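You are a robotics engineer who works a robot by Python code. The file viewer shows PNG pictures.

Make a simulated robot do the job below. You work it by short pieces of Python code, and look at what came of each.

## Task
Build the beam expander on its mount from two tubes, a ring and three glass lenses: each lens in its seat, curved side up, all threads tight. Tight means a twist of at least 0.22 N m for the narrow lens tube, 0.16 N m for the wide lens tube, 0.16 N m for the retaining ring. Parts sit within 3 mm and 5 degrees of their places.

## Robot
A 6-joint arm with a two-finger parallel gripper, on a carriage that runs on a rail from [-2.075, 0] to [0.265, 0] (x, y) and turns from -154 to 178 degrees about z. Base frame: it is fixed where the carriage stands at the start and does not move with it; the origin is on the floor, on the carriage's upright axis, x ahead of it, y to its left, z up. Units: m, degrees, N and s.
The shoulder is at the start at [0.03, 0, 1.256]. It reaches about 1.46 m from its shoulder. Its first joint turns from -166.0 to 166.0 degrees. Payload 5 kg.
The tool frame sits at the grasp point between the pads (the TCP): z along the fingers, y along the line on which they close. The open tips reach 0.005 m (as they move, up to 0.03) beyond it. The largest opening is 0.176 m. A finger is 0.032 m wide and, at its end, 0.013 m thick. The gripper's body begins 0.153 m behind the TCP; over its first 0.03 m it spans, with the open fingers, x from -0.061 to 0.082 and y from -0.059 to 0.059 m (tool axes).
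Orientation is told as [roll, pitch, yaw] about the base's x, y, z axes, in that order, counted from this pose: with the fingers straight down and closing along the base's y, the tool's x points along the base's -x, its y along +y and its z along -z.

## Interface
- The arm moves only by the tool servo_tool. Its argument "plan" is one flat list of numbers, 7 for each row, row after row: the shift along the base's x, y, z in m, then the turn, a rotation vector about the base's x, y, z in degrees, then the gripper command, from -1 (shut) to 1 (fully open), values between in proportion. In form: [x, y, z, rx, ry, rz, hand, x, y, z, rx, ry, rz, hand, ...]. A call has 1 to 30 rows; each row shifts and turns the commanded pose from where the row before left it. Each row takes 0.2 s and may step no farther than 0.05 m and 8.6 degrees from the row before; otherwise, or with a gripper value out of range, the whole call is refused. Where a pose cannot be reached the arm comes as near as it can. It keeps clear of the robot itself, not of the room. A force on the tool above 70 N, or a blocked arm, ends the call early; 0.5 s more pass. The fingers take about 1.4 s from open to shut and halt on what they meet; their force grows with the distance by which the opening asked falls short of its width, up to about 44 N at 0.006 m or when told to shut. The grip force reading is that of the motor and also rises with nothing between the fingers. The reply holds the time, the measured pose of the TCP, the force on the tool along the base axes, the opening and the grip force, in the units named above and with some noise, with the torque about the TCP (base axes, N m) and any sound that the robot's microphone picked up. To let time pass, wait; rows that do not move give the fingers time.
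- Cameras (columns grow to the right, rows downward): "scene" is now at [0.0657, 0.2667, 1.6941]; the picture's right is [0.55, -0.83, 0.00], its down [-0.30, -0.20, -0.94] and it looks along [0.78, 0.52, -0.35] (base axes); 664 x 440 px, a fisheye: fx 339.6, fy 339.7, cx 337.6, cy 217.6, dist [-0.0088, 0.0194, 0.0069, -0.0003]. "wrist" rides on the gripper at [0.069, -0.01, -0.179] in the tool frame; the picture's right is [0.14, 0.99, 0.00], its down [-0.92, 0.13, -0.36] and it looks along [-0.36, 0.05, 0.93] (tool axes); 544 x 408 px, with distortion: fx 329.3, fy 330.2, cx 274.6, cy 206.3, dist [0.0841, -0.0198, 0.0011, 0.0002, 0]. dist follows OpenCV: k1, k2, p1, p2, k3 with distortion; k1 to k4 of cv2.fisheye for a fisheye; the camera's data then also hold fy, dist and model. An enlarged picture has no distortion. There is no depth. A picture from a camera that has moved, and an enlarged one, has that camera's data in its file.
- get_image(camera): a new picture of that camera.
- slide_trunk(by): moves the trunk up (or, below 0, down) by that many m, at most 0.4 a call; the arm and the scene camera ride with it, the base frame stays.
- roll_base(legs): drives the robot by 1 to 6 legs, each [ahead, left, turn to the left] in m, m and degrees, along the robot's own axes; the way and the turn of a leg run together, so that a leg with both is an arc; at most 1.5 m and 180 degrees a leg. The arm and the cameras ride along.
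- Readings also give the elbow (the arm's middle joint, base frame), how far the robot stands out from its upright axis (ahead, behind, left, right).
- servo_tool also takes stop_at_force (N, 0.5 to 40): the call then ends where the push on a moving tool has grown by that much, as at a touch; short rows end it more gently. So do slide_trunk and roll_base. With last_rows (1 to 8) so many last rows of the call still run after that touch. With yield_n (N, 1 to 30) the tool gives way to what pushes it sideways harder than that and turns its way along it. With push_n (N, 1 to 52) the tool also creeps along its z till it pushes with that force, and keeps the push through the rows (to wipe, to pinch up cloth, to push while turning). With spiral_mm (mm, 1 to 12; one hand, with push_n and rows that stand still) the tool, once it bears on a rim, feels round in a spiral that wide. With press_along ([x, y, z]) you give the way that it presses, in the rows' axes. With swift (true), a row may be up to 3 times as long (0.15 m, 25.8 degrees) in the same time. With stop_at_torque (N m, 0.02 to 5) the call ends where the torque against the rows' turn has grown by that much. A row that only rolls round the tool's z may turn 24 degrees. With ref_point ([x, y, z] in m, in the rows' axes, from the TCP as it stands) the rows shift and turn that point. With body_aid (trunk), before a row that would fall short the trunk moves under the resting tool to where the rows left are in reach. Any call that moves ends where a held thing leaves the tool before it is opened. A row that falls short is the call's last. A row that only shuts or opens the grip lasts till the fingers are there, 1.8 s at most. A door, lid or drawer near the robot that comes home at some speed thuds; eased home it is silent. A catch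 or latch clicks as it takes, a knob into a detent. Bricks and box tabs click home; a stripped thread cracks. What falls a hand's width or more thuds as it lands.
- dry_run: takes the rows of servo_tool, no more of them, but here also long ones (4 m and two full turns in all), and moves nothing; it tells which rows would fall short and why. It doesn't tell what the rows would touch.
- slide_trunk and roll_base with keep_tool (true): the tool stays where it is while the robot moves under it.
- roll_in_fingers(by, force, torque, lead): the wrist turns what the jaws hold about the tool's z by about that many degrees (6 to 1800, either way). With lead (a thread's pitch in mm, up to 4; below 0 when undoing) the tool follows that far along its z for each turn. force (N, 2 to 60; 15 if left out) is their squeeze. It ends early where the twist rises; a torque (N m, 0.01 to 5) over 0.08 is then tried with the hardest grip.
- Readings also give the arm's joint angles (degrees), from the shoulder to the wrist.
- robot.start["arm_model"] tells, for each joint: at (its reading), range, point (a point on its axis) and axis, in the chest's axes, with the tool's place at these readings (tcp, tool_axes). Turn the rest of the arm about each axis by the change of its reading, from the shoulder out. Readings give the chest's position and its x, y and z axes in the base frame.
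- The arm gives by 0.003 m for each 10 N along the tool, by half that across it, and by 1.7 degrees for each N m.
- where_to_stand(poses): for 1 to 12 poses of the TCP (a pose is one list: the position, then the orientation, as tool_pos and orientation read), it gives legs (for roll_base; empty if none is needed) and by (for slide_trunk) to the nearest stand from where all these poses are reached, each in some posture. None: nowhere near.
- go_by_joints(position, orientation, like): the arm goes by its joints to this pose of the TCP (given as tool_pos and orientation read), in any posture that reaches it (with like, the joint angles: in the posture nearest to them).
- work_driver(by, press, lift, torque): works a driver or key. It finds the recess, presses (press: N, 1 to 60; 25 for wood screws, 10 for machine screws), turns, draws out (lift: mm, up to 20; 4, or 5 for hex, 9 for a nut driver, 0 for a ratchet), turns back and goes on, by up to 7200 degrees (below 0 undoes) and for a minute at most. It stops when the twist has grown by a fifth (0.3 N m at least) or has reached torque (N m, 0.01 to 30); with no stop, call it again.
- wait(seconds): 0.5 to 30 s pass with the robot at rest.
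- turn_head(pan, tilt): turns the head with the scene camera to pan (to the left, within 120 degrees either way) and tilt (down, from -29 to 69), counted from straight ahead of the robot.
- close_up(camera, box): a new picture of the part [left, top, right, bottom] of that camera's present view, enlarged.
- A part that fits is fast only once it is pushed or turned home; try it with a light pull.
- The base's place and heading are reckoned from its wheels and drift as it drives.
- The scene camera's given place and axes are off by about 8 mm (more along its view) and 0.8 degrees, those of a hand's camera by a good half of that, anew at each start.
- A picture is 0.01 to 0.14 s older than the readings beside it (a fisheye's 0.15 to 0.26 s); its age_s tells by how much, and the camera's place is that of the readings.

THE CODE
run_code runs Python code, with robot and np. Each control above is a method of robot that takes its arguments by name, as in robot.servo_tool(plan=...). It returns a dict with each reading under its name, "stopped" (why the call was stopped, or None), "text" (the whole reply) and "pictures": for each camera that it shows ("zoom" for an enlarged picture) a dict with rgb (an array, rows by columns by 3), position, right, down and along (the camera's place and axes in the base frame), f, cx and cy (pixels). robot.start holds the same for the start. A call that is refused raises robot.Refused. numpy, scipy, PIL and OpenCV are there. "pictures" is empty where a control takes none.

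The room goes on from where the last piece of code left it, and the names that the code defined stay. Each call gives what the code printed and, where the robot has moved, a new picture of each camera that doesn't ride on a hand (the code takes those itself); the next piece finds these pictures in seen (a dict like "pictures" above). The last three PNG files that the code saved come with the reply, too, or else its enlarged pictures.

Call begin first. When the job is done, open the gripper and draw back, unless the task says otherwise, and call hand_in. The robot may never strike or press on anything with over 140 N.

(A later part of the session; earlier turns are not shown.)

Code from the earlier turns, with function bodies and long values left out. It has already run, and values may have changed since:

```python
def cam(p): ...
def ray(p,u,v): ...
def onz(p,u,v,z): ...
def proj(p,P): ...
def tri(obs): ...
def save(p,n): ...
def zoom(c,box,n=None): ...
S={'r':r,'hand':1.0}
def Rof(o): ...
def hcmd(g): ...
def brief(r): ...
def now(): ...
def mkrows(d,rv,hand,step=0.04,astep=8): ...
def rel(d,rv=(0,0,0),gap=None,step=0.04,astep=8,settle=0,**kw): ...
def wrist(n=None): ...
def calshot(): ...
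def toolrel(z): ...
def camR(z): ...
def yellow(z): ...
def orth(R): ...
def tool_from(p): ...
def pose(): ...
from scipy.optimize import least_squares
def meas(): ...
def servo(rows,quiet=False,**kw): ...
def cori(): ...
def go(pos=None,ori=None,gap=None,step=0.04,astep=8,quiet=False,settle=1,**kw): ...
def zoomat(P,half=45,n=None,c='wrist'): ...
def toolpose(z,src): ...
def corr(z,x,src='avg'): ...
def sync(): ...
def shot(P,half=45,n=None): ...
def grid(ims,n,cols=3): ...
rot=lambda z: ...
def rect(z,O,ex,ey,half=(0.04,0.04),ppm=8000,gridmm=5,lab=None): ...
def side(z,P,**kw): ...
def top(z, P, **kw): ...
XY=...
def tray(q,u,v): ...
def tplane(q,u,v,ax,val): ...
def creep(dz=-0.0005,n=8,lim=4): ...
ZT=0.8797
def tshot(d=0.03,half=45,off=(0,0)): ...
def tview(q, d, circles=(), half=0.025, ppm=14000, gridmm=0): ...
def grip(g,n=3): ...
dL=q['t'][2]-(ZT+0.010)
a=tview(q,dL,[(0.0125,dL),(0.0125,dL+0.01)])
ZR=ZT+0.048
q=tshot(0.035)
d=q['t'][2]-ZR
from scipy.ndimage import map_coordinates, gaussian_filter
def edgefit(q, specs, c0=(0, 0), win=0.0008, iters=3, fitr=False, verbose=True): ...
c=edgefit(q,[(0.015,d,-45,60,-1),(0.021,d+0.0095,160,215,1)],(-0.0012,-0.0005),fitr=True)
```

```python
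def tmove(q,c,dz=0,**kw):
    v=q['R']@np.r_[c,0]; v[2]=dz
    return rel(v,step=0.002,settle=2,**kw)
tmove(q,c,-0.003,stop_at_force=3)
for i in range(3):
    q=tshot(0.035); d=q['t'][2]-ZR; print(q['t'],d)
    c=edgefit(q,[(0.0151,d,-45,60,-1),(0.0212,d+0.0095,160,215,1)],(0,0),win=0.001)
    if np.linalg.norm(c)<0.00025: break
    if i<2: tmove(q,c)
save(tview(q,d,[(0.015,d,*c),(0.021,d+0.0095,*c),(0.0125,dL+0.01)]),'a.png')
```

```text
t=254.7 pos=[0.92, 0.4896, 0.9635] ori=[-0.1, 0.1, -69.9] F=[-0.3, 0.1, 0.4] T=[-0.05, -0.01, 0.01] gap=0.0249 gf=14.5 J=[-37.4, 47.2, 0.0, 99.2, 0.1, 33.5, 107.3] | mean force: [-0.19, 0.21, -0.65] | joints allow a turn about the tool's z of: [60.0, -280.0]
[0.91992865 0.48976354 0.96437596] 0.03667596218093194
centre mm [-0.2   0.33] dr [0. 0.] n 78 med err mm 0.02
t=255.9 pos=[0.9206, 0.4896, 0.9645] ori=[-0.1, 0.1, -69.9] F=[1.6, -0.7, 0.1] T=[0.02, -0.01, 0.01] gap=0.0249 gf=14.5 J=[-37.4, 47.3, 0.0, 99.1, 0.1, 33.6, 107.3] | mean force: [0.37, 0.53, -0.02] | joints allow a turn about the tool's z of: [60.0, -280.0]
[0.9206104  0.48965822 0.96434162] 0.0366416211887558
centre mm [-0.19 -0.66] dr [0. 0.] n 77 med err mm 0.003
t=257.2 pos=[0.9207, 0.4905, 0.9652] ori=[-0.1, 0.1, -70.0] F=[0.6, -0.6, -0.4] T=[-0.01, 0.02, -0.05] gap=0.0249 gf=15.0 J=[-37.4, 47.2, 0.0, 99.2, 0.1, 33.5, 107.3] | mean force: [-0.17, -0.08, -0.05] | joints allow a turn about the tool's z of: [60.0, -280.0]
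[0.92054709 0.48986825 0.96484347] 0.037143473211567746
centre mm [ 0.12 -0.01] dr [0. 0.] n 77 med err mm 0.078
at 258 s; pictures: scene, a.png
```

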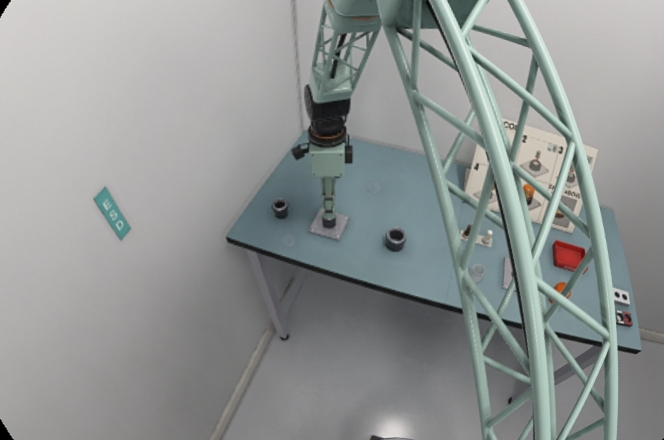

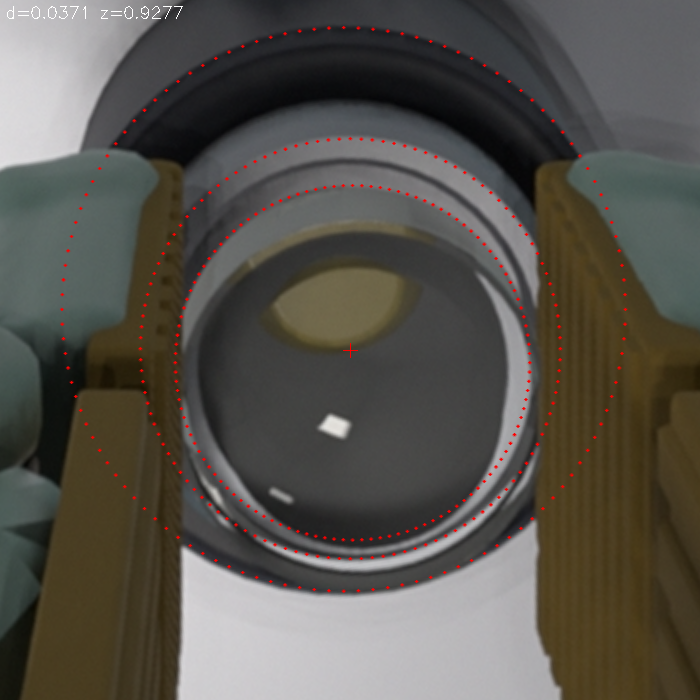

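```python
creep(-0.001,10,1.5)
q=tshot(0.035); d=q['t'][2]-ZR; print(q['t'],d)
c=edgefit(q,[(0.0151,d,-45,60,-1),(0.0212,d+0.0095,160,215,1)],(0,0),win=0.001)
save(tview(q,d,[(0.015,d,*c),(0.021,d+0.0095,*c),(0.0125,dL)]),'a.png')
```

```text
0 [0.9212, 0.4899, 0.9637] 0.9624 [0.06, 0.13, -0.16] [-0.03, 0.0, 0.03] 0.0249 None
1 [0.9208, 0.4899, 0.9617] 0.9624 [-0.05, 0.02, 0.13] [-0.01, 0.02, 0.02] 0.0249 None
2 [0.9204, 0.4899, 0.9617] 0.961 [0.06, 0.01, -0.14] [-0.01, 0.03, -0.01] 0.0249 None
3 [0.9204, 0.4885, 0.9594] 0.9608 [0.18, -0.13, 0.15] [-0.03, 0.02, 0.02] 0.0249 None
4 [0.9193, 0.4889, 0.9595] 0.9593 [0.26, 0.39, -0.19] [0.0, -0.02, 0.02] 0.0249 None
5 [0.9203, 0.4894, 0.9583] 0.9592 [-0.14, 0.13, 0.18] [-0.02, 0.03, 0.03] 0.0249 None
6 [0.9206, 0.4895, 0.9588] 0.9576 [-0.16, 0.04, 2.27] [0.0, -0.01, -0.02] 0.0249 None
[0.92020308 0.48955414 0.95822193] 0.03052193196094588
centre mm [ 0.2  -0.26] dr [0. 0.] n 78 med err mm 0.043
at 266 s; pictures: scene, a.png
```

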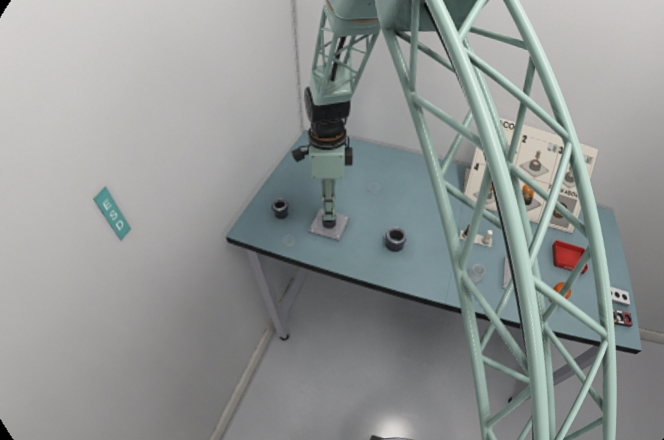

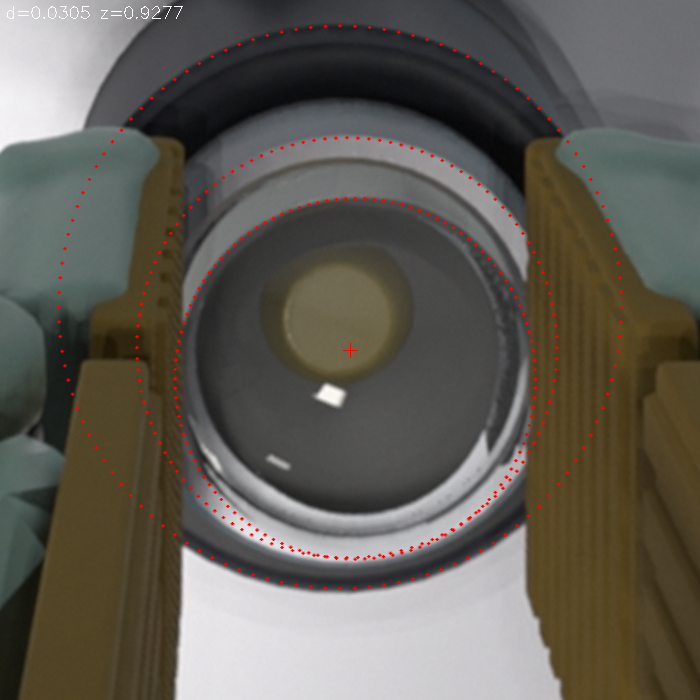

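```python
grip(0.036,4)
rel([0,0,0.03],step=0.006,gap=0.036)
go(gap=0.075,quiet=True,settle=3)
q=tshot(0.06,half=40); d=q['t'][2]-ZR
c=edgefit(q,[(0.0151,d,-60,60,-1),(0.0212,d+0.0095,120,240,1)],(0,0),win=0.0015)
print(q['t']+q['R']@np.r_[c,d])
a=tview(q,d,[(0.015,d,*c),(0.0125,d-0.006,*c)])
def sshot(P,half=25):
    p=robot.get_image(camera='scene')['pictures']['scene']
    u,v=proj(p,np.array(P,float))[0]
    return zoom('scene',[u-half,v-half,u+half,v+half])
grid([a,sshot([0.92,0.49,0.93],30)],'a.png',2)
```

```text
t=267.1 pos=[0.9205, 0.4894, 0.9583] ori=[-0.1, 0.1, -69.9] F=[0.3, 0.3, 0.3] T=[0.0, 0.03, -0.03] gap=0.0362 gf=0.1 J=[-37.4, 47.7, 0.0, 99.2, 0.1, 33.0, 107.2] | mean force: [0.12, -0.06, 0.6] | joints allow a turn about the tool's z of: [60.0, -280.0]
t=268.5 pos=[0.9204, 0.4896, 0.9883] ori=[0.0, 0.1, -69.9] F=[-0.5, 0.5, 0.8] T=[0.01, 0.04, 0.02] gap=0.0362 gf=0.1 J=[-37.4, 45.6, 0.0, 99.0, 0.1, 35.2, 107.2] | joints allow a turn about the tool's z of: [60.0, -280.0]
centre mm [ 0.39 -0.27] dr [0. 0.] n 122 med err mm 0.06
[0.92012124 0.48971629 0.92770036]
at 271 s; pictures: scene, a.png
```

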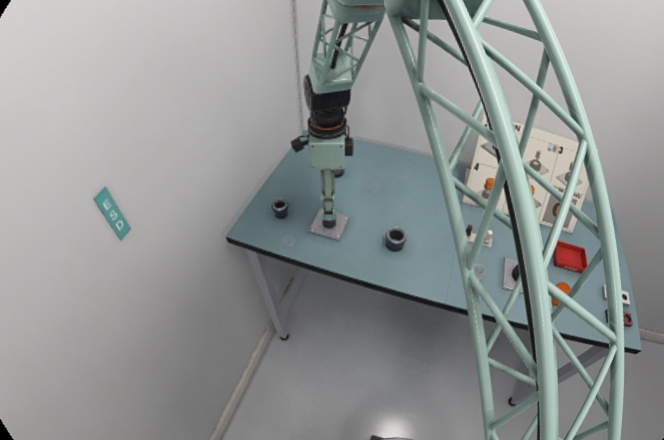

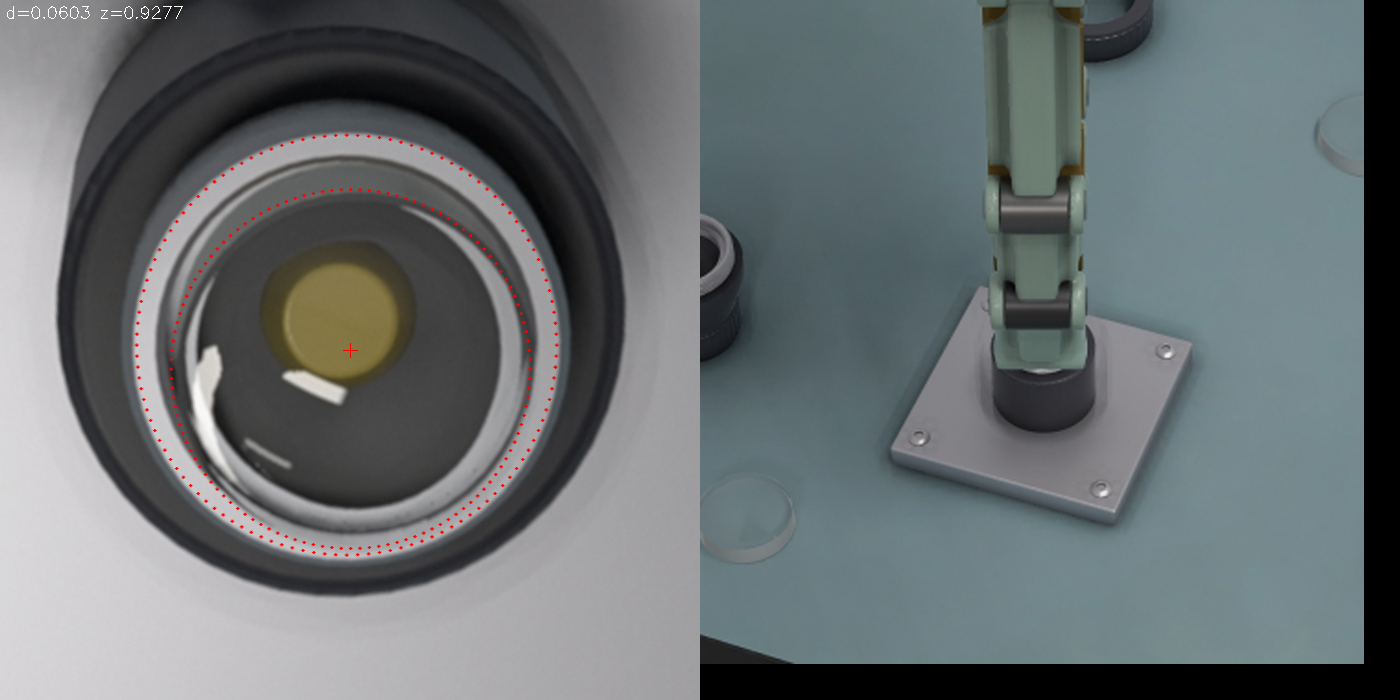

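```python
XY['mount']=[0.9201,0.4900]
sync()
go([0.92,0.49,1.02],[0,0,0],gap=0.075,quiet=True)
go(XY['narrow']+[1.02],quiet=True)
go(XY['narrow']+[0.97],[0,0,0],step=0.01,stop_at_force=4)
q=tshot(0.045,half=62); d=q['t'][2]-ZR
c=edgefit(q,[(0.0215,d,-180,180,-1),(0.026,d+0.008,120,240,1)],(0,0),win=0.0015,fitr=True)
print(q['t'],q['t']+q['R']@np.r_[c,d])
save(tview(q,d,[(0.0215,d,*c),(0.026,d+0.008,*c)],half=0.035,ppm=10000),'a.png')
```

```text
t=277.4 pos=[0.9111, 0.6467, 0.9697] ori=[0.0, -0.1, -0.3] F=[-0.9, 0.4, 0.3] T=[0.0, -0.01, 0.0] gap=0.0748 gf=0.1 J=[-45.7, 53.0, 0.0, 83.4, -0.1, 43.6, 46.0] | joints allow a turn about the tool's z of: [120.0, -210.0]
   cmd [0.9118 0.647  0.97  ] [0. 0. 0.]
centre mm [ 0.18 -0.11] dr [1.18 0.57] n 242 med err mm 0.099
[0.91161039 0.64671351 0.96991278] [0.91152839 0.6467116  0.92769957]
at 278 s; pictures: scene, a.png
```

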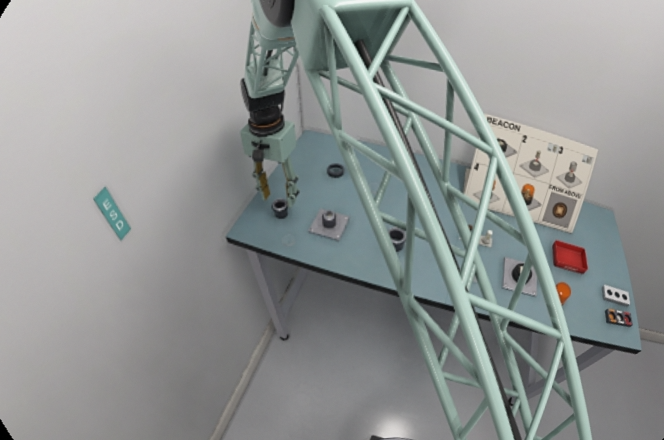

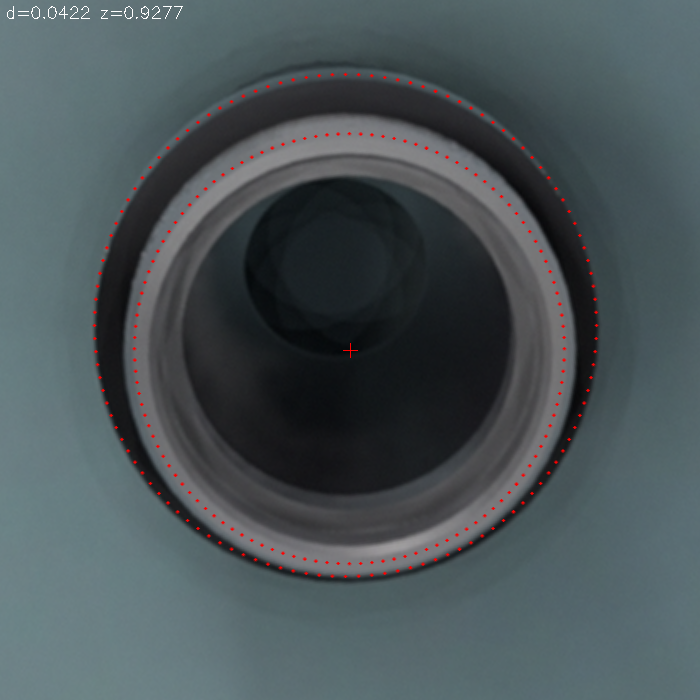

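```python
rel([0,0,0.9307-q['t'][2]],step=0.006,stop_at_force=4,gap=0.066)
q=tshot(0.005,half=75); d=q['t'][2]-ZR
NS=lambda d:[(0.0227,d+0.001,80,280,-1),(0.0262,d+0.008,150,210,1)]
c=edgefit(q,NS(d),(0,0),win=0.0015,fitr=True)
print(q['t'],d)
save(tview(q,d,[(0.0215,d),(0.026,d+0.008)],half=0.04,ppm=10000),'a.png')
```

```text
t=279.9 pos=[0.9112, 0.6453, 0.9311] ori=[0.1, -0.1, -0.3] F=[0.3, -0.1, -0.5] T=[-0.03, 0.0, 0.02] gap=0.0656 gf=0.1 J=[-45.7, 55.3, 0.0, 83.7, -0.1, 40.9, 46.0] | joints allow a turn about the tool's z of: [120.0, -210.0]
centre mm [-0.67 -0.01] dr [0.02 0.53] n 113 med err mm 0.056
[0.91140119 0.64595925 0.93117292] 0.0034729162962873206
at 280 s; pictures: scene, a.png
```

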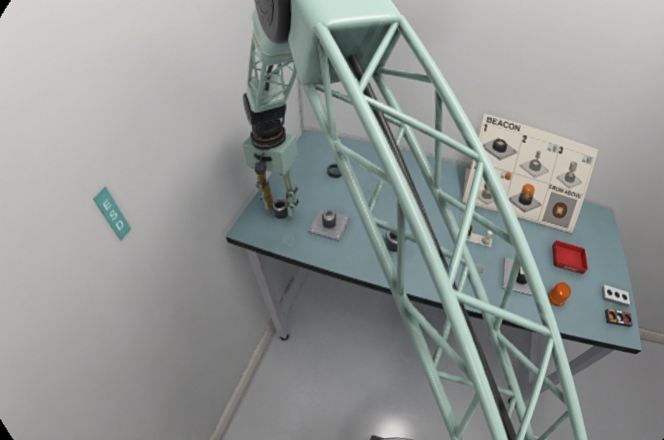

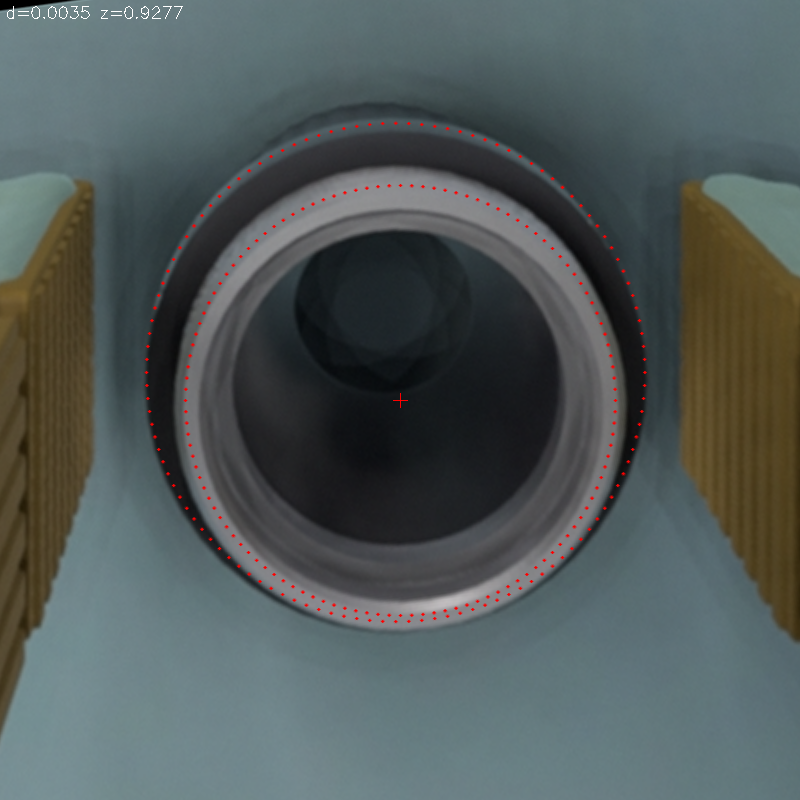

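```python
NS=lambda d:[(0.0227,d+0.001,80,280,-1),(0.0162,d+0.004,-50,50,1)]
tmove(q,c)
q=tshot(0.005,half=75); d=q['t'][2]-ZR
c=edgefit(q,NS(d),(0,0),win=0.0015,fitr=True)
grip(0.056,3); grip(0.047,5)
q=tshot(0.005,half=75); dN=q['t'][2]-ZR; print(dN)
cN=edgefit(q,NS(dN),(0,0),win=0.0015,fitr=True)
a=tview(q,dN,[(0.0215,dN,*cN),(0.026,dN+0.008,*cN)],half=0.04,ppm=9000)
rel([0,0,0.02],step=0.005,settle=2)
q=tshot(0.005,half=75)
cN=edgefit(q,NS(dN),(0,0),win=0.0015,fitr=True)
grid([a,tview(q,dN,[(0.0215,dN,*cN),(0.026,dN+0.008,*cN)],half=0.04,ppm=9000)],'a.png',2)
```

```text
t=281.1 pos=[0.9127, 0.6477, 0.9304] ori=[0.1, -0.1, -0.3] F=[-0.2, 0.3, 0.3] T=[-0.02, 0.01, 0.01] gap=0.0656 gf=0.1 J=[-45.7, 55.4, 0.0, 83.5, -0.1, 41.0, 46.0] | mean force: [-0.17, 0.0, 0.35] | joints allow a turn about the tool's z of: [120.0, -210.0]
centre mm [ 0.43 -0.38] dr [-0.05  0.45] n 149 med err mm 0.059
t=282.6 pos=[0.9126, 0.6476, 0.9304] ori=[0.1, -0.1, -0.3] F=[-0.8, -0.1, 0.1] T=[-0.03, -0.01, 0.01] gap=0.0554 gf=0.0 J=[-45.7, 55.4, 0.0, 83.5, -0.1, 41.0, 46.0] | mean force: [-0.1, 0.06, 0.02] | joints allow a turn about the tool's z of: [120.0, -210.0]
t=284.2 pos=[0.9126, 0.6475, 0.9305] ori=[0.1, -0.1, -0.3] F=[-0.8, -0.2, 0.6] T=[0.02, -0.01, -0.01] gap=0.0508 gf=20.4 J=[-45.7, 55.3, 0.0, 83.6, 0.0, 40.9, 45.9] | mean force: [0.23, -0.16, -0.13] | joints allow a turn about the tool's z of: [120.0, -210.0]
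0.003055804436523979
centre mm [0.46 0.03] dr [-0.04  0.45] n 148 med err mm 0.058
t=286.0 pos=[0.9124, 0.6473, 0.9502] ori=[0.1, -0.1, -0.3] F=[-0.1, -0.1, -1.2] T=[-0.01, 0.01, -0.01] gap=0.0508 gf=20.6 J=[-45.7, 54.1, 0.0, 83.4, 0.0, 42.3, 45.9] | mean force: [0.12, -0.17, -0.78] | joints allow a turn about the tool's z of: [120.0, -210.0]
centre mm [-0.24  0.13] dr [-0.74  1.11] n 144 med err mm 0.06
at 287 s; pictures: scene, a.png
```

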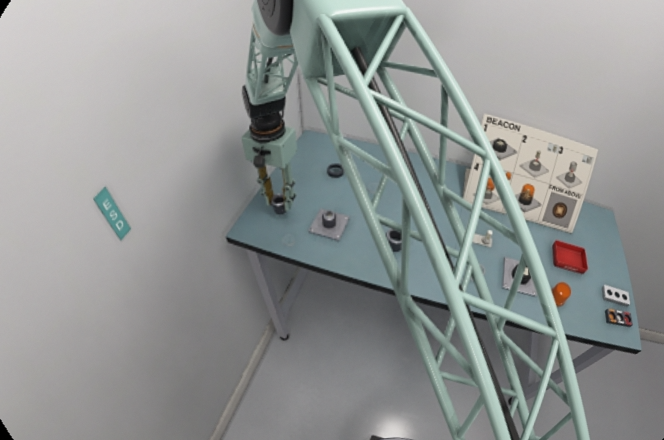

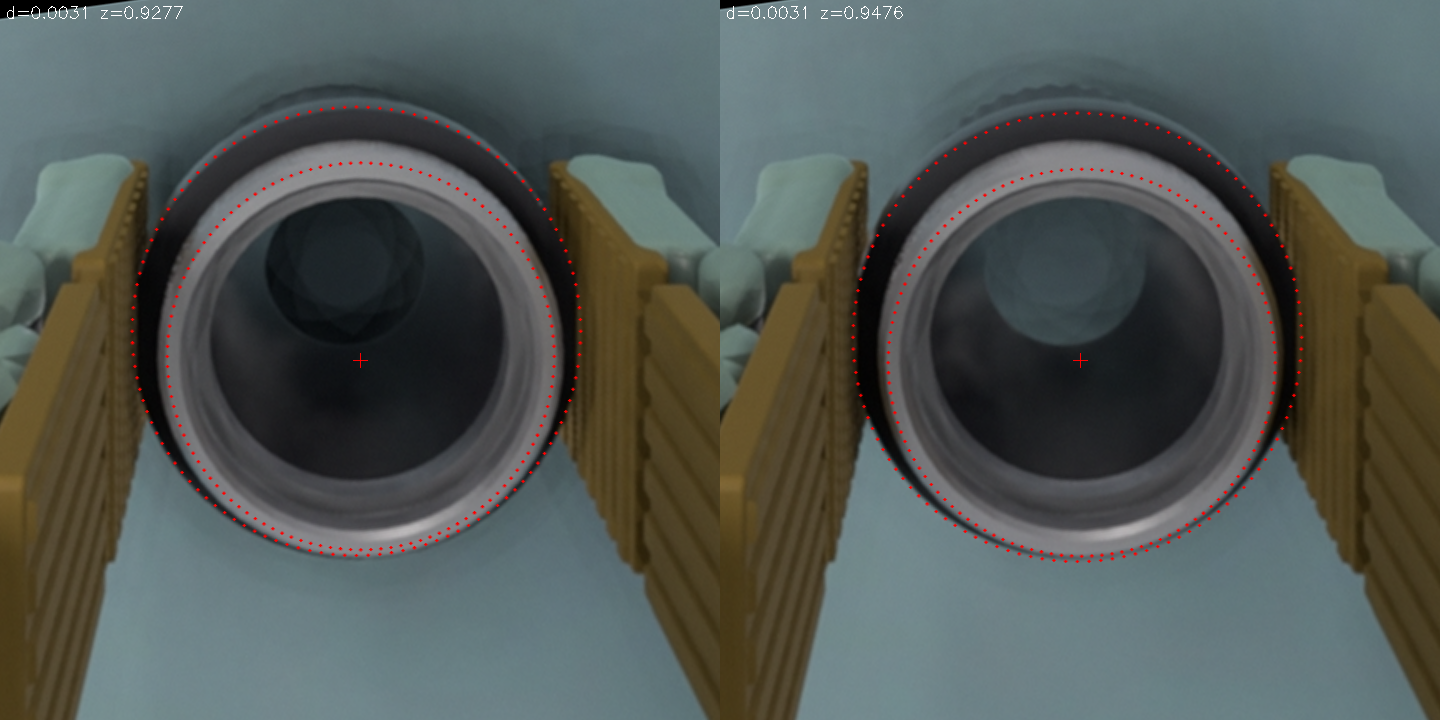

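```python
cN=np.array([0.0004,0.0])
go([None,None,1.02],step=0.015,quiet=True)
go(XY['mount']+[1.02],step=0.02,quiet=True)
go(XY['mount']+[1.02],[0,0,180],quiet=True)
sync()
go(XY['mount']+[1.012],[0,0,180],step=0.004,stop_at_force=3)
q=tshot(0.07,half=60); d=q['t'][2]-ZR; print(q['t'],d)
save(tview(q,d,[(0.015,d),(0.021,d+0.0095),(0.021,d+0.038)],half=0.04,ppm=10000),'a.png')
wrist('b.png')
```

```text
t=295.3 pos=[0.9211, 0.4866, 1.0195] ori=[-2.3, 0.4, -139.0] F=[0.8, 0.7, -1.2] T=[-0.03, 0.01, 0.0] gap=0.0508 gf=20.5 J=[-36.3, 43.5, 0.0, 98.8, 3.9, 37.6, 172.2] | out of reach, approached as far as the arm can: row 1 (row 1: joint 6 at its end (1 is at the shoulder); short by 0.002 m and 5.0 degrees) | joints allow a turn about the tool's z of: [0.0, -340.0]
   cmd [0.9201 0.49   1.012 ] [  0.   0. 180.]
[0.92040898 0.48687207 1.019082  ] 0.09138200031625432
at 296 s; pictures: scene, a.png, b.png
```

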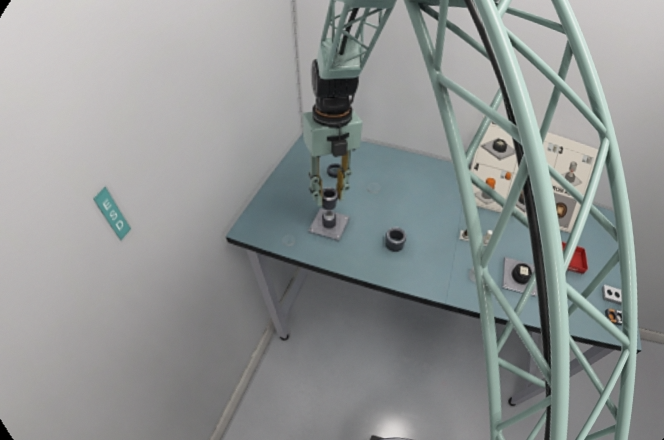

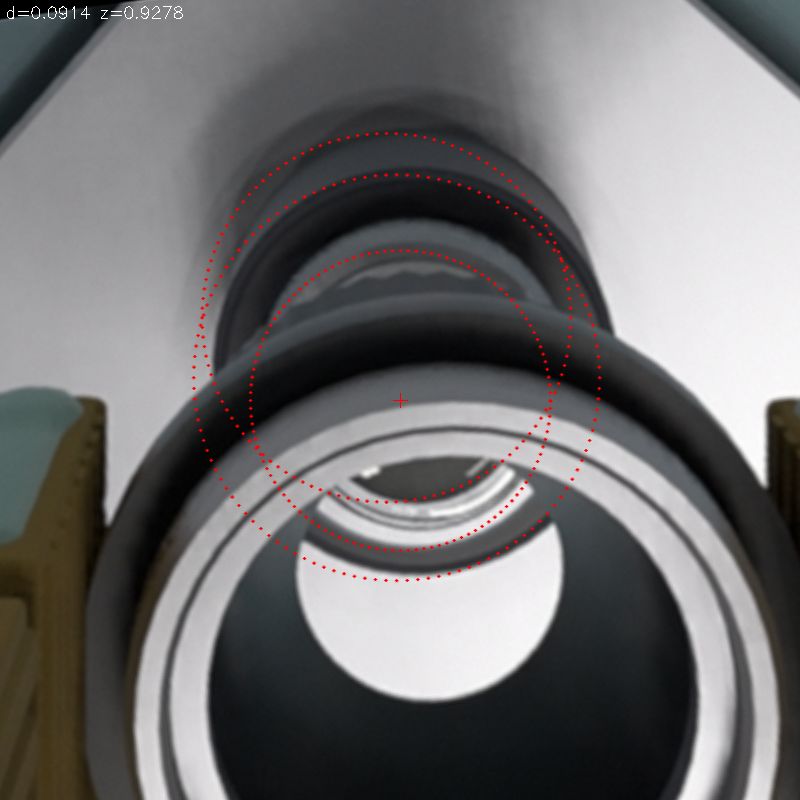

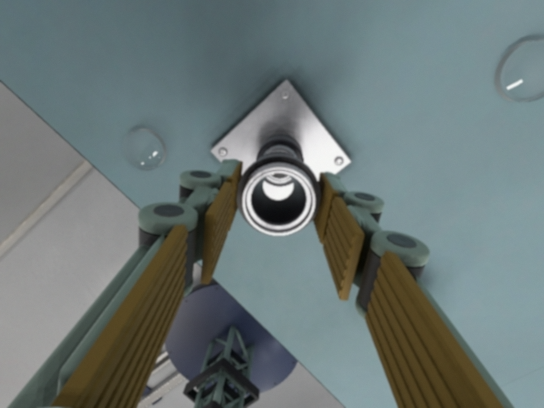

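```python
sync()
go(XY['mount']+[1.02],[0,0,-100],quiet=True); sync()
for y in (0,90,180): go(XY['mount']+[1.02],[0,0,y],quiet=True)
sync()
go(XY['mount']+[1.012],[0,0,180],step=0.004,stop_at_force=3)
q=tshot(0.07,half=60); d=q['t'][2]-ZR; print(q['t'],d)
MS=lambda d:[(0.0151,d,-45,45,-1),(0.0212,d+0.0095,160,200,1)]
c=edgefit(q,MS(d),(0,0),win=0.0015)
save(tview(q,d,[(0.015,d,*c),(0.021,d+0.0095,*c),(0.021,d+0.038,*c)],half=0.04,ppm=10000),'a.png')
```

```text
t=308.5 pos=[0.9208, 0.4908, 1.0119] ori=[-0.2, 0.1, 179.9] F=[-0.1, 0.7, -1.2] T=[-0.03, -0.01, 0.01] gap=0.0508 gf=20.7 J=[-37.4, 43.9, 0.0, 98.7, 0.1, 37.0, -142.5] | joints allow a turn about the tool's z of: [310.0, -30.0]
   cmd [0.9201 0.49   1.012 ] [  0.   0. 180.]
[0.92096417 0.49019722 1.01223974] 0.08453974340651016
centre mm [-0.67  0.54] dr [0. 0.] n 26 med err mm 0.02
at 309 s; pictures: scene, a.png
```

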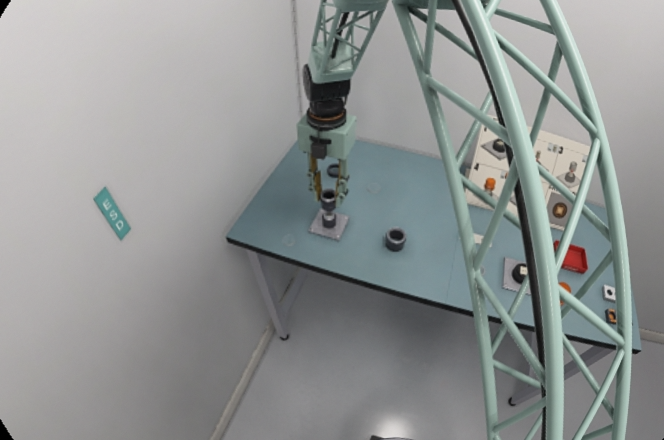

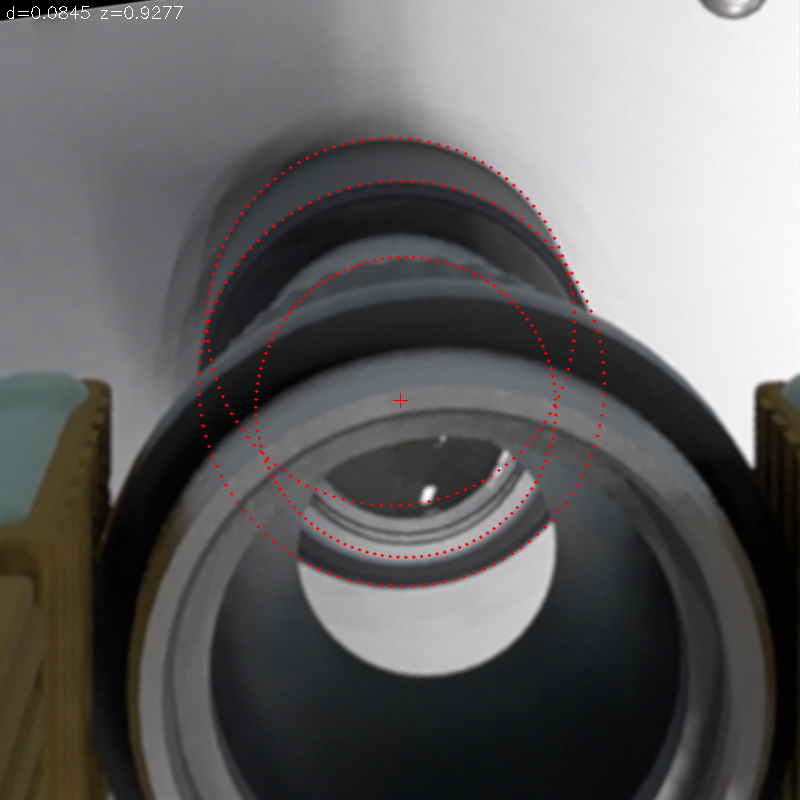

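```python
MB=lambda d:[(0.021,d+0.038,-65,65,1)]
c=edgefit(q,MB(d),c,win=0.001)
def align(spec,zref,target,dz=0,n=4,tol=0.0003,dd=0.07,half=60):
    global q,c,d
    tmove(q,c-target,dz,stop_at_force=3,quiet=True)
    if S['r']['stopped']: brief(S['r']); return
    for i in range(n):
        q=tshot(dd,half=half); d=q['t'][2]-zref; print(q['t'].round(4),round(d,4),end=' ')
        c=edgefit(q,spec(d),target,win=0.0014)
        e=c-target
        if np.linalg.norm(e)<tol or i==n-1: break
        tmove(q,e*0.7,0,quiet=True,stop_at_force=3)
        if S['r']['stopped']: brief(S['r']); return
align(MB,ZR,cN,0.992-q['t'][2],tol=0.0005)
align(MB,ZR,cN,0.9815-q['t'][2])
save(tview(q,d,[(0.021,d+0.0095,*c),(0.021,d+0.038,*c)],half=0.04,ppm=10000),'a.png')
save(sshot([0.92,0.49,0.95],30),'b.png')
```

```text
centre mm [-0.76  0.38] dr [0.] n 63 med err mm 0.006
[0.9183 0.491  0.9919] 0.0642 centre mm [0.76 0.6 ] dr [0.] n 62 med err mm 0.036
[0.9183 0.491  0.9919] 0.0642 centre mm [0.77 0.6 ] dr [0.] n 65 med err mm 0.009
[0.9199 0.4895 0.9926] 0.0649 centre mm [ 0.22 -0.33] dr [0.] n 65 med err mm 0.038
[0.9187 0.4896 0.9826] 0.0549 centre mm [ 0.49 -0.52] dr [0.] n 63 med err mm 0.041
[0.9198 0.4904 0.9821] 0.0544 centre mm [0.8  0.49] dr [0.] n 63 med err mm 0.038
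[0.9198 0.4904 0.9821] 0.0544 centre mm [0.82 0.5 ] dr [0.] n 63 med err mm 0.039
[0.919  0.4897 0.9816] 0.0539 centre mm [ 0.46 -0.44] dr [0.] n 60 med err mm 0.035
at 321 s; pictures: scene, a.png, b.png
```

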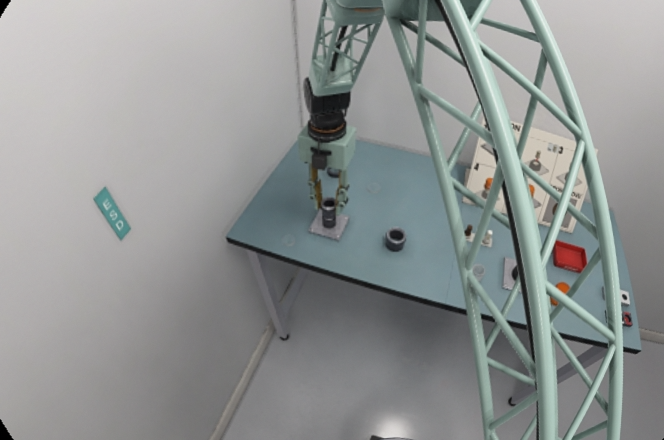

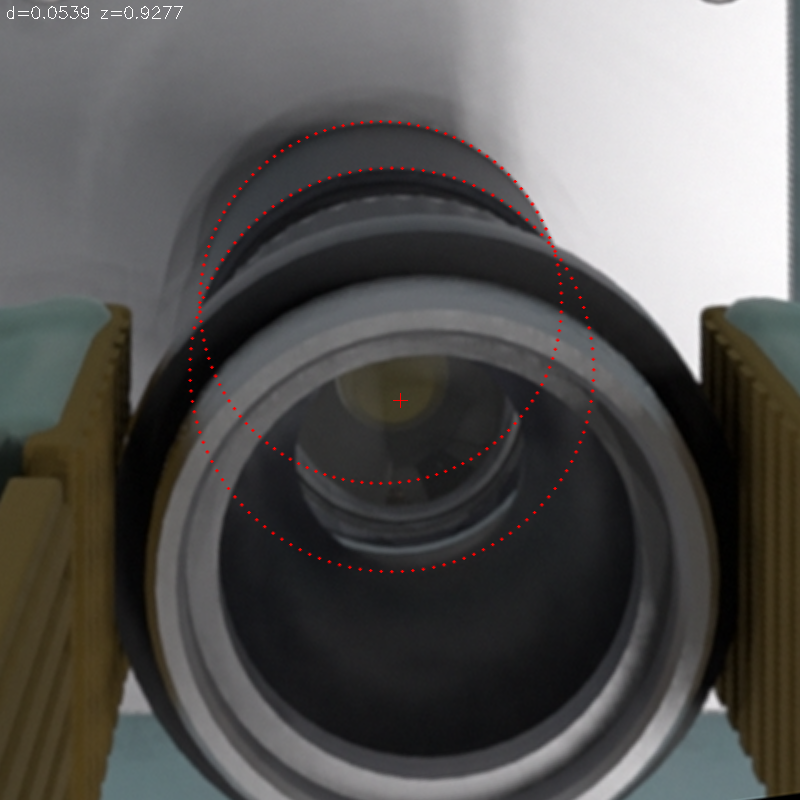

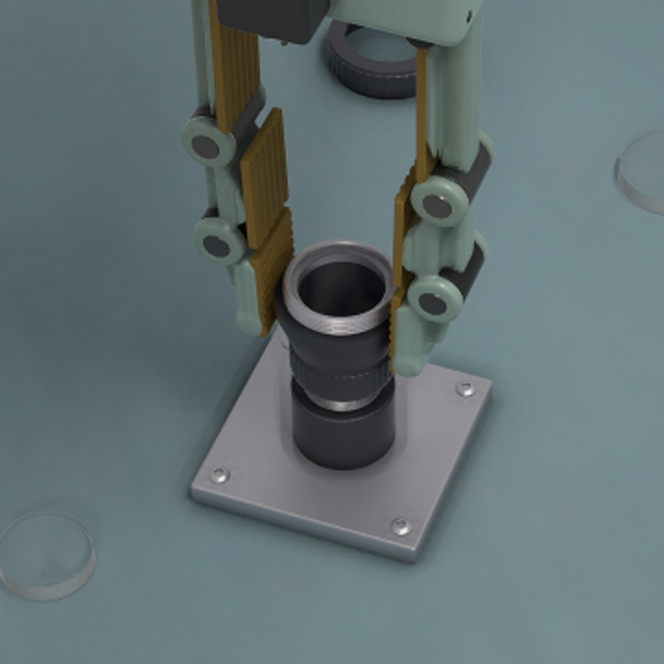

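```python
creep(-0.001,12,2.5)
q=tshot(0.05,half=70); d=q['t'][2]-ZR; print(q['t'],d)
c=edgefit(q,MB(d),cN,win=0.0014)
save(tview(q,dN,[(0.0215,dN,*cN),(0.026,dN+0.008,*cN),(0.021,d+0.038,*c)],half=0.04,ppm=9000),'a.png')
save(sshot([0.92,0.49,0.95],30),'b.png')
```

```text
0 [0.9207, 0.4901, 0.9818] 0.9807 [0.01, 0.12, -1.24] [0.0, -0.01, 0.01] 0.0508 None
1 [0.9216, 0.4893, 0.979] 0.9793 [-0.2, 0.42, -1.09] [0.04, 0.02, -0.01] 0.0508 None
2 [0.9197, 0.49, 0.978] 0.9783 [0.05, -0.25, -1.1] [0.03, 0.03, 0.01] 0.0508 None
3 [0.9209, 0.4898, 0.9785] 0.9787 [-0.01, 0.29, -1.2] [-0.02, 0.02, 0.01] 0.0508 None
4 [0.9208, 0.4899, 0.9782] 0.9784 [-0.27, 0.04, -0.01] [0.01, 0.03, 0.0] 0.0508 None
5 [0.9211, 0.4877, 0.976] 0.9751 [-0.68, 0.51, -1.31] [0.01, 0.04, 0.02] 0.0508 None
6 [0.9209, 0.488, 0.9756] 0.9747 [-1.03, 0.63, -0.84] [-0.02, 0.01, 0.0] 0.0508 None
7 [0.9208, 0.488, 0.9756] 0.9746 [-0.3, -0.02, 2.51] [-0.02, 0.04, 0.01] 0.0508 None
[0.92040964 0.488511   0.97511987] 0.04741987495476474
centre mm [0.04 0.13] dr [0.] n 63 med err mm 0.036
at 330 s; pictures: scene, a.png, b.png
```

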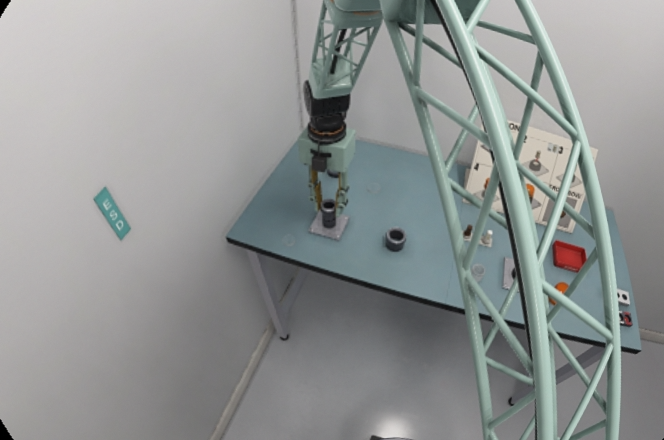

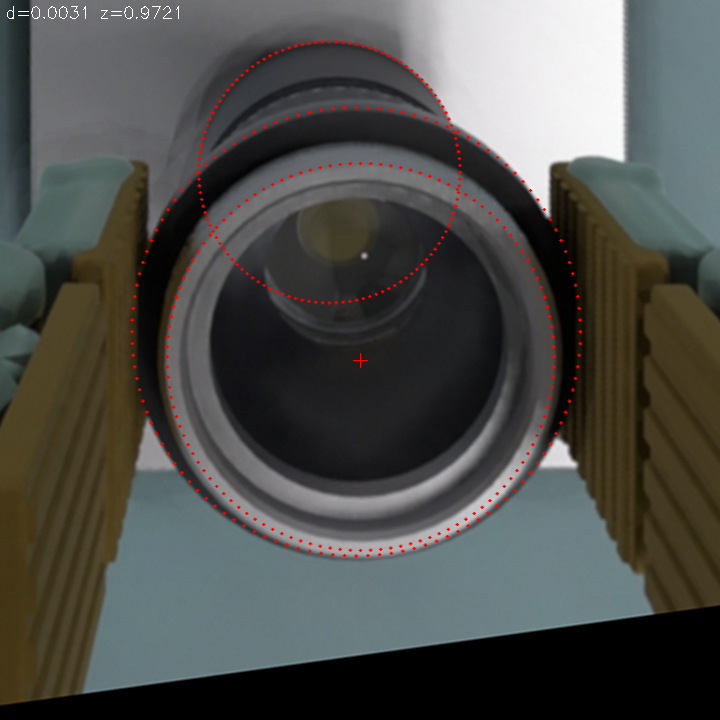

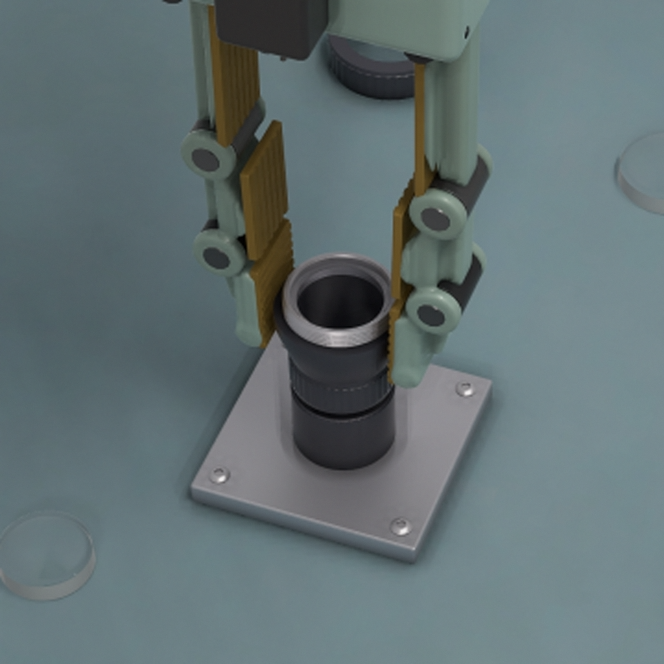

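```python
def turn(deg,lead=0.0015,a=8,**kw):
    n=int(np.ceil(abs(deg)/a)); s=deg/n
    return servo([[0,0,-lead*s/360,0,0,-s,S['hand']]]*n+[[0,0,0,0,0,0,S['hand']]]*3,**kw)
for i in range(4):
    r=turn(74,stop_at_torque=0.12)
    if r['stopped']: break
q=tshot(0.05,half=70); d=q['t'][2]-ZR; print(q['t'],d)
c=edgefit(q,MB(d),cN,win=0.0014)
save(tview(q,dN,[(0.0215,dN,*cN),(0.026,dN+0.008,*cN),(0.021,d+0.038,*c)],half=0.04,ppm=9000),'a.png')
save(sshot([0.92,0.49,0.95],30),'b.png')
```

```text
t=333.0 pos=[0.9199, 0.491, 0.9749] ori=[0.0, 0.1, 105.6] F=[-0.3, 0.6, 0.2] T=[-0.04, 0.0, -0.07] gap=0.0508 gf=20.7 J=[-37.6, 46.5, 0.0, 99.1, -0.4, 34.3, -67.7] | mean force: [0.21, 0.36, 0.23] | joints allow a turn about the tool's z of: [240.0, -100.0]
t=335.7 pos=[0.9202, 0.4909, 0.9746] ori=[-0.1, 0.0, 31.9] F=[-1.3, 3.5, 2.2] T=[0.0, 0.05, -0.01] gap=0.0508 gf=20.0 J=[-37.5, 46.6, 0.0, 99.0, -0.1, 34.4, 5.6] | mean force: [-0.58, 3.13, 2.49] | joints allow a turn about the tool's z of: [160.0, -170.0]
t=338.4 pos=[0.9208, 0.4899, 0.9733] ori=[0.1, -0.2, -42.5] F=[1.5, 3.0, 0.0] T=[-0.04, 0.02, 0.03] gap=0.0508 gf=20.0 J=[-37.5, 46.6, 0.0, 99.1, -0.1, 34.4, 80.0] | mean force: [2.31, 3.45, -0.3] | joints allow a turn about the tool's z of: [90.0, -250.0]
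t=341.1 pos=[0.9206, 0.4899, 0.973] ori=[0.0, -0.1, -116.3] F=[-0.7, 0.3, -3.3] T=[0.01, 0.0, -0.04] gap=0.0508 gf=20.7 J=[-37.5, 46.6, 0.0, 99.0, 0.0, 34.5, 153.7] | mean force: [-0.14, 0.25, -2.8] | joints allow a turn about the tool's z of: [20.0, -320.0]
[0.92027223 0.49001727 0.9736879 ] 0.04598790300816835
centre mm [0.42 0.06] dr [0.] n 55 med err mm 0.084
at 342 s; pictures: scene, a.png, b.png
```

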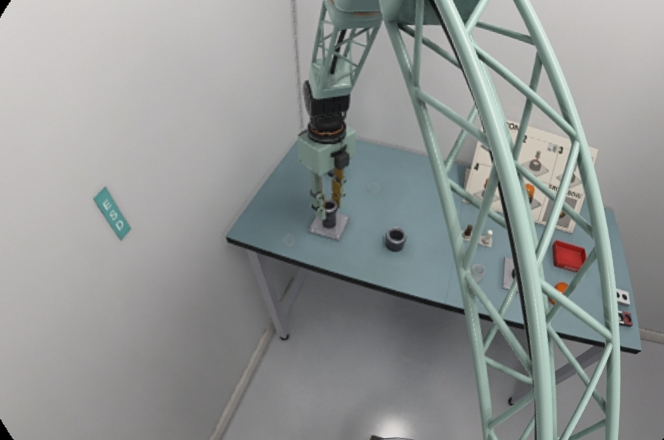

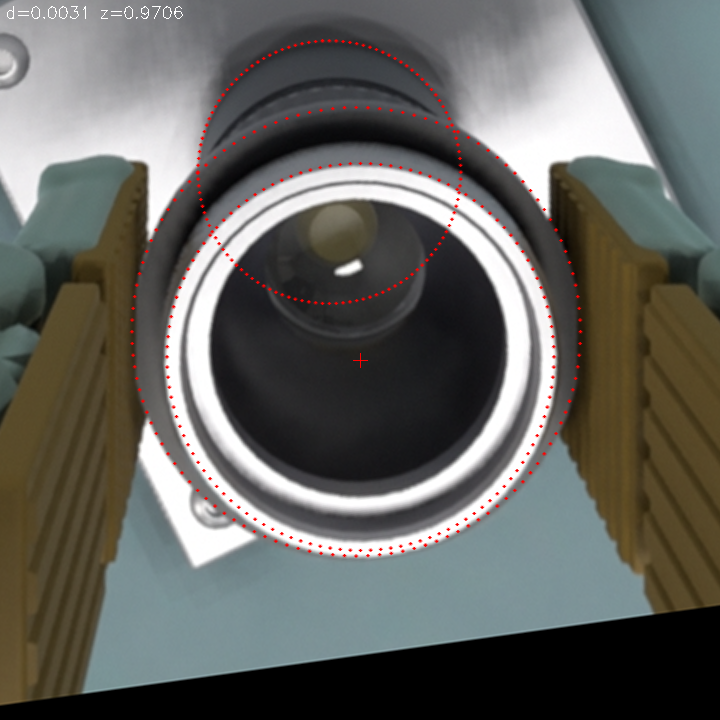

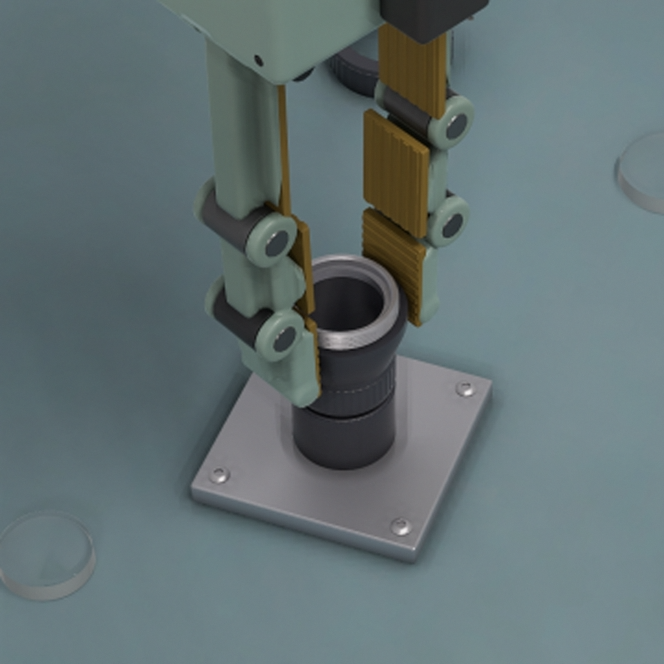

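```python
grip(0.062,3)
rel([0,0,0],[0,0,160],astep=16,settle=1)
q=tshot(0.005,half=75); print(q['t'])
r=robot.roll_in_fingers(by=1080,force=10,torque=0.30,lead=1.5); S['r']=r
print(r['text'])
```

```text
t=342.6 pos=[0.9207, 0.4899, 0.973] ori=[0.0, -0.1, -116.2] F=[0.0, 0.4, 0.8] T=[-0.04, 0.01, -0.03] gap=0.0617 gf=0.1 J=[-37.5, 46.6, 0.0, 99.0, 0.0, 34.5, 153.7] | mean force: [-0.18, -0.28, -0.63] | joints allow a turn about the tool's z of: [20.0, -320.0]
t=345.0 pos=[0.9212, 0.4881, 0.9734] ori=[0.0, 0.0, 44.0] F=[0.4, 0.3, -0.6] T=[0.03, 0.02, 0.02] gap=0.0617 gf=0.0 J=[-37.4, 46.6, 0.0, 99.0, 0.1, 34.4, -6.7] | joints allow a turn about the tool's z of: [170.0, -160.0]
[0.92104556 0.4887006  0.97343789]
time_s: 400.2
tool_pos: [0.9199, 0.4903, 0.9699]
orientation: [-0.7, -0.1, -11.6]
force: [0.7, 0.3, -0.1]
mean force: [0.06, -0.04, -0.17]
ft_torque: [0.03, 0.03, 0.03]
finger_gap: 0.0746
grasp_force: 0.1
joint angles: [-37.7, 47.0, 0.0, 98.7, -0.9, 34.8, 50.1]
elbow: [0.6807, 0.309, 1.6655]
trunk travel left (down, up): [-0.223, 0.127]
robot x, y, heading: [0.2522, 0.003, 0.1]
stands out: [0.742, 2.556, 0.564, 0.247]
chest position: [0.2505, -0.0002, 1.2557]
chest axes: [[1.0, 0.0001, 0.0], [-0.0001, 1.0, 0.0], [0.0, 0.0, 1.0]]
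head pan, tilt: [20.1, 47.9]
fingers rolled: 808.0
strokes: 7
stopped: the twist at the wrist rose to the torque asked for
at 400 s; pictures: scene, 677_zoom.png
```

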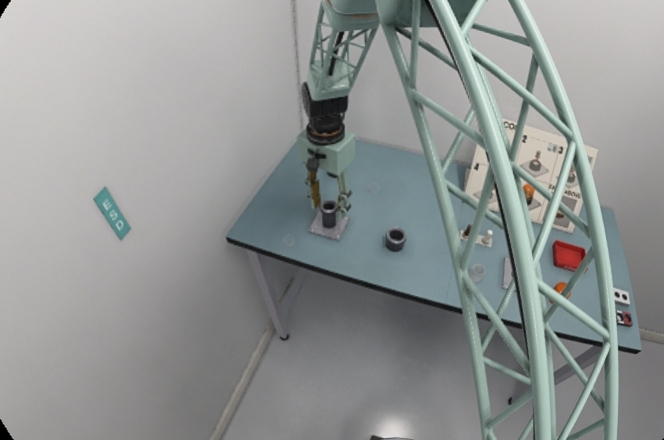

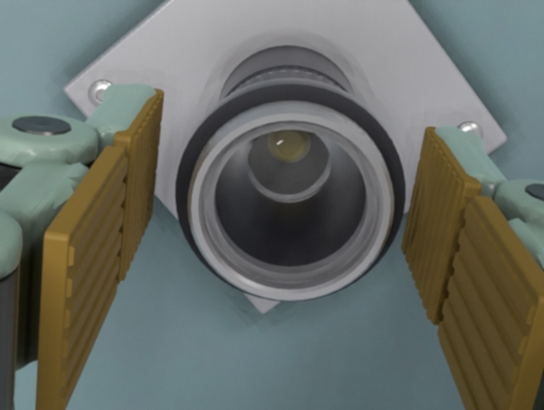

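```python
sync()
go(XY['mount']+[0.9705],[0,0,-10],step=0.003)
q=tshot(0.005,half=75); d=q['t'][2]-(ZR+0.040); print(q['t'],d)
NS=lambda d:[(0.0227,d+0.001,100,260,-1),(0.0215,d,-180,180,0)]
c=edgefit(q,[(0.0226,d+0.001,80,280,-1),(0.0166,d+0.004,-50,50,1)],(0,0),win=0.0012)
a=tview(q,d,[(0.0215,d,*c),(0.026,d+0.008,*c)],half=0.04,ppm=9000)
grid([a,sshot([0.92,0.49,0.95],28)],'a.png',2)
```

```text
t=401.3 pos=[0.9202, 0.4894, 0.9706] ori=[0.1, -0.3, -10.2] F=[0.8, 1.1, -0.6] T=[0.01, -0.04, 0.0] gap=0.0621 gf=0.0 J=[-37.5, 46.8, 0.0, 99.3, -0.3, 33.7, 47.9] | joints allow a turn about the tool's z of: [120.0, -220.0]
   cmd [0.9201 0.49   0.9705] [  0.   0. -10.]
[0.92031507 0.48945331 0.97039185] 0.0026918472036524532
centre mm [0.72 0.67] dr [0. 0.] n 143 med err mm 0.08
at 402 s; pictures: scene, a.png
```

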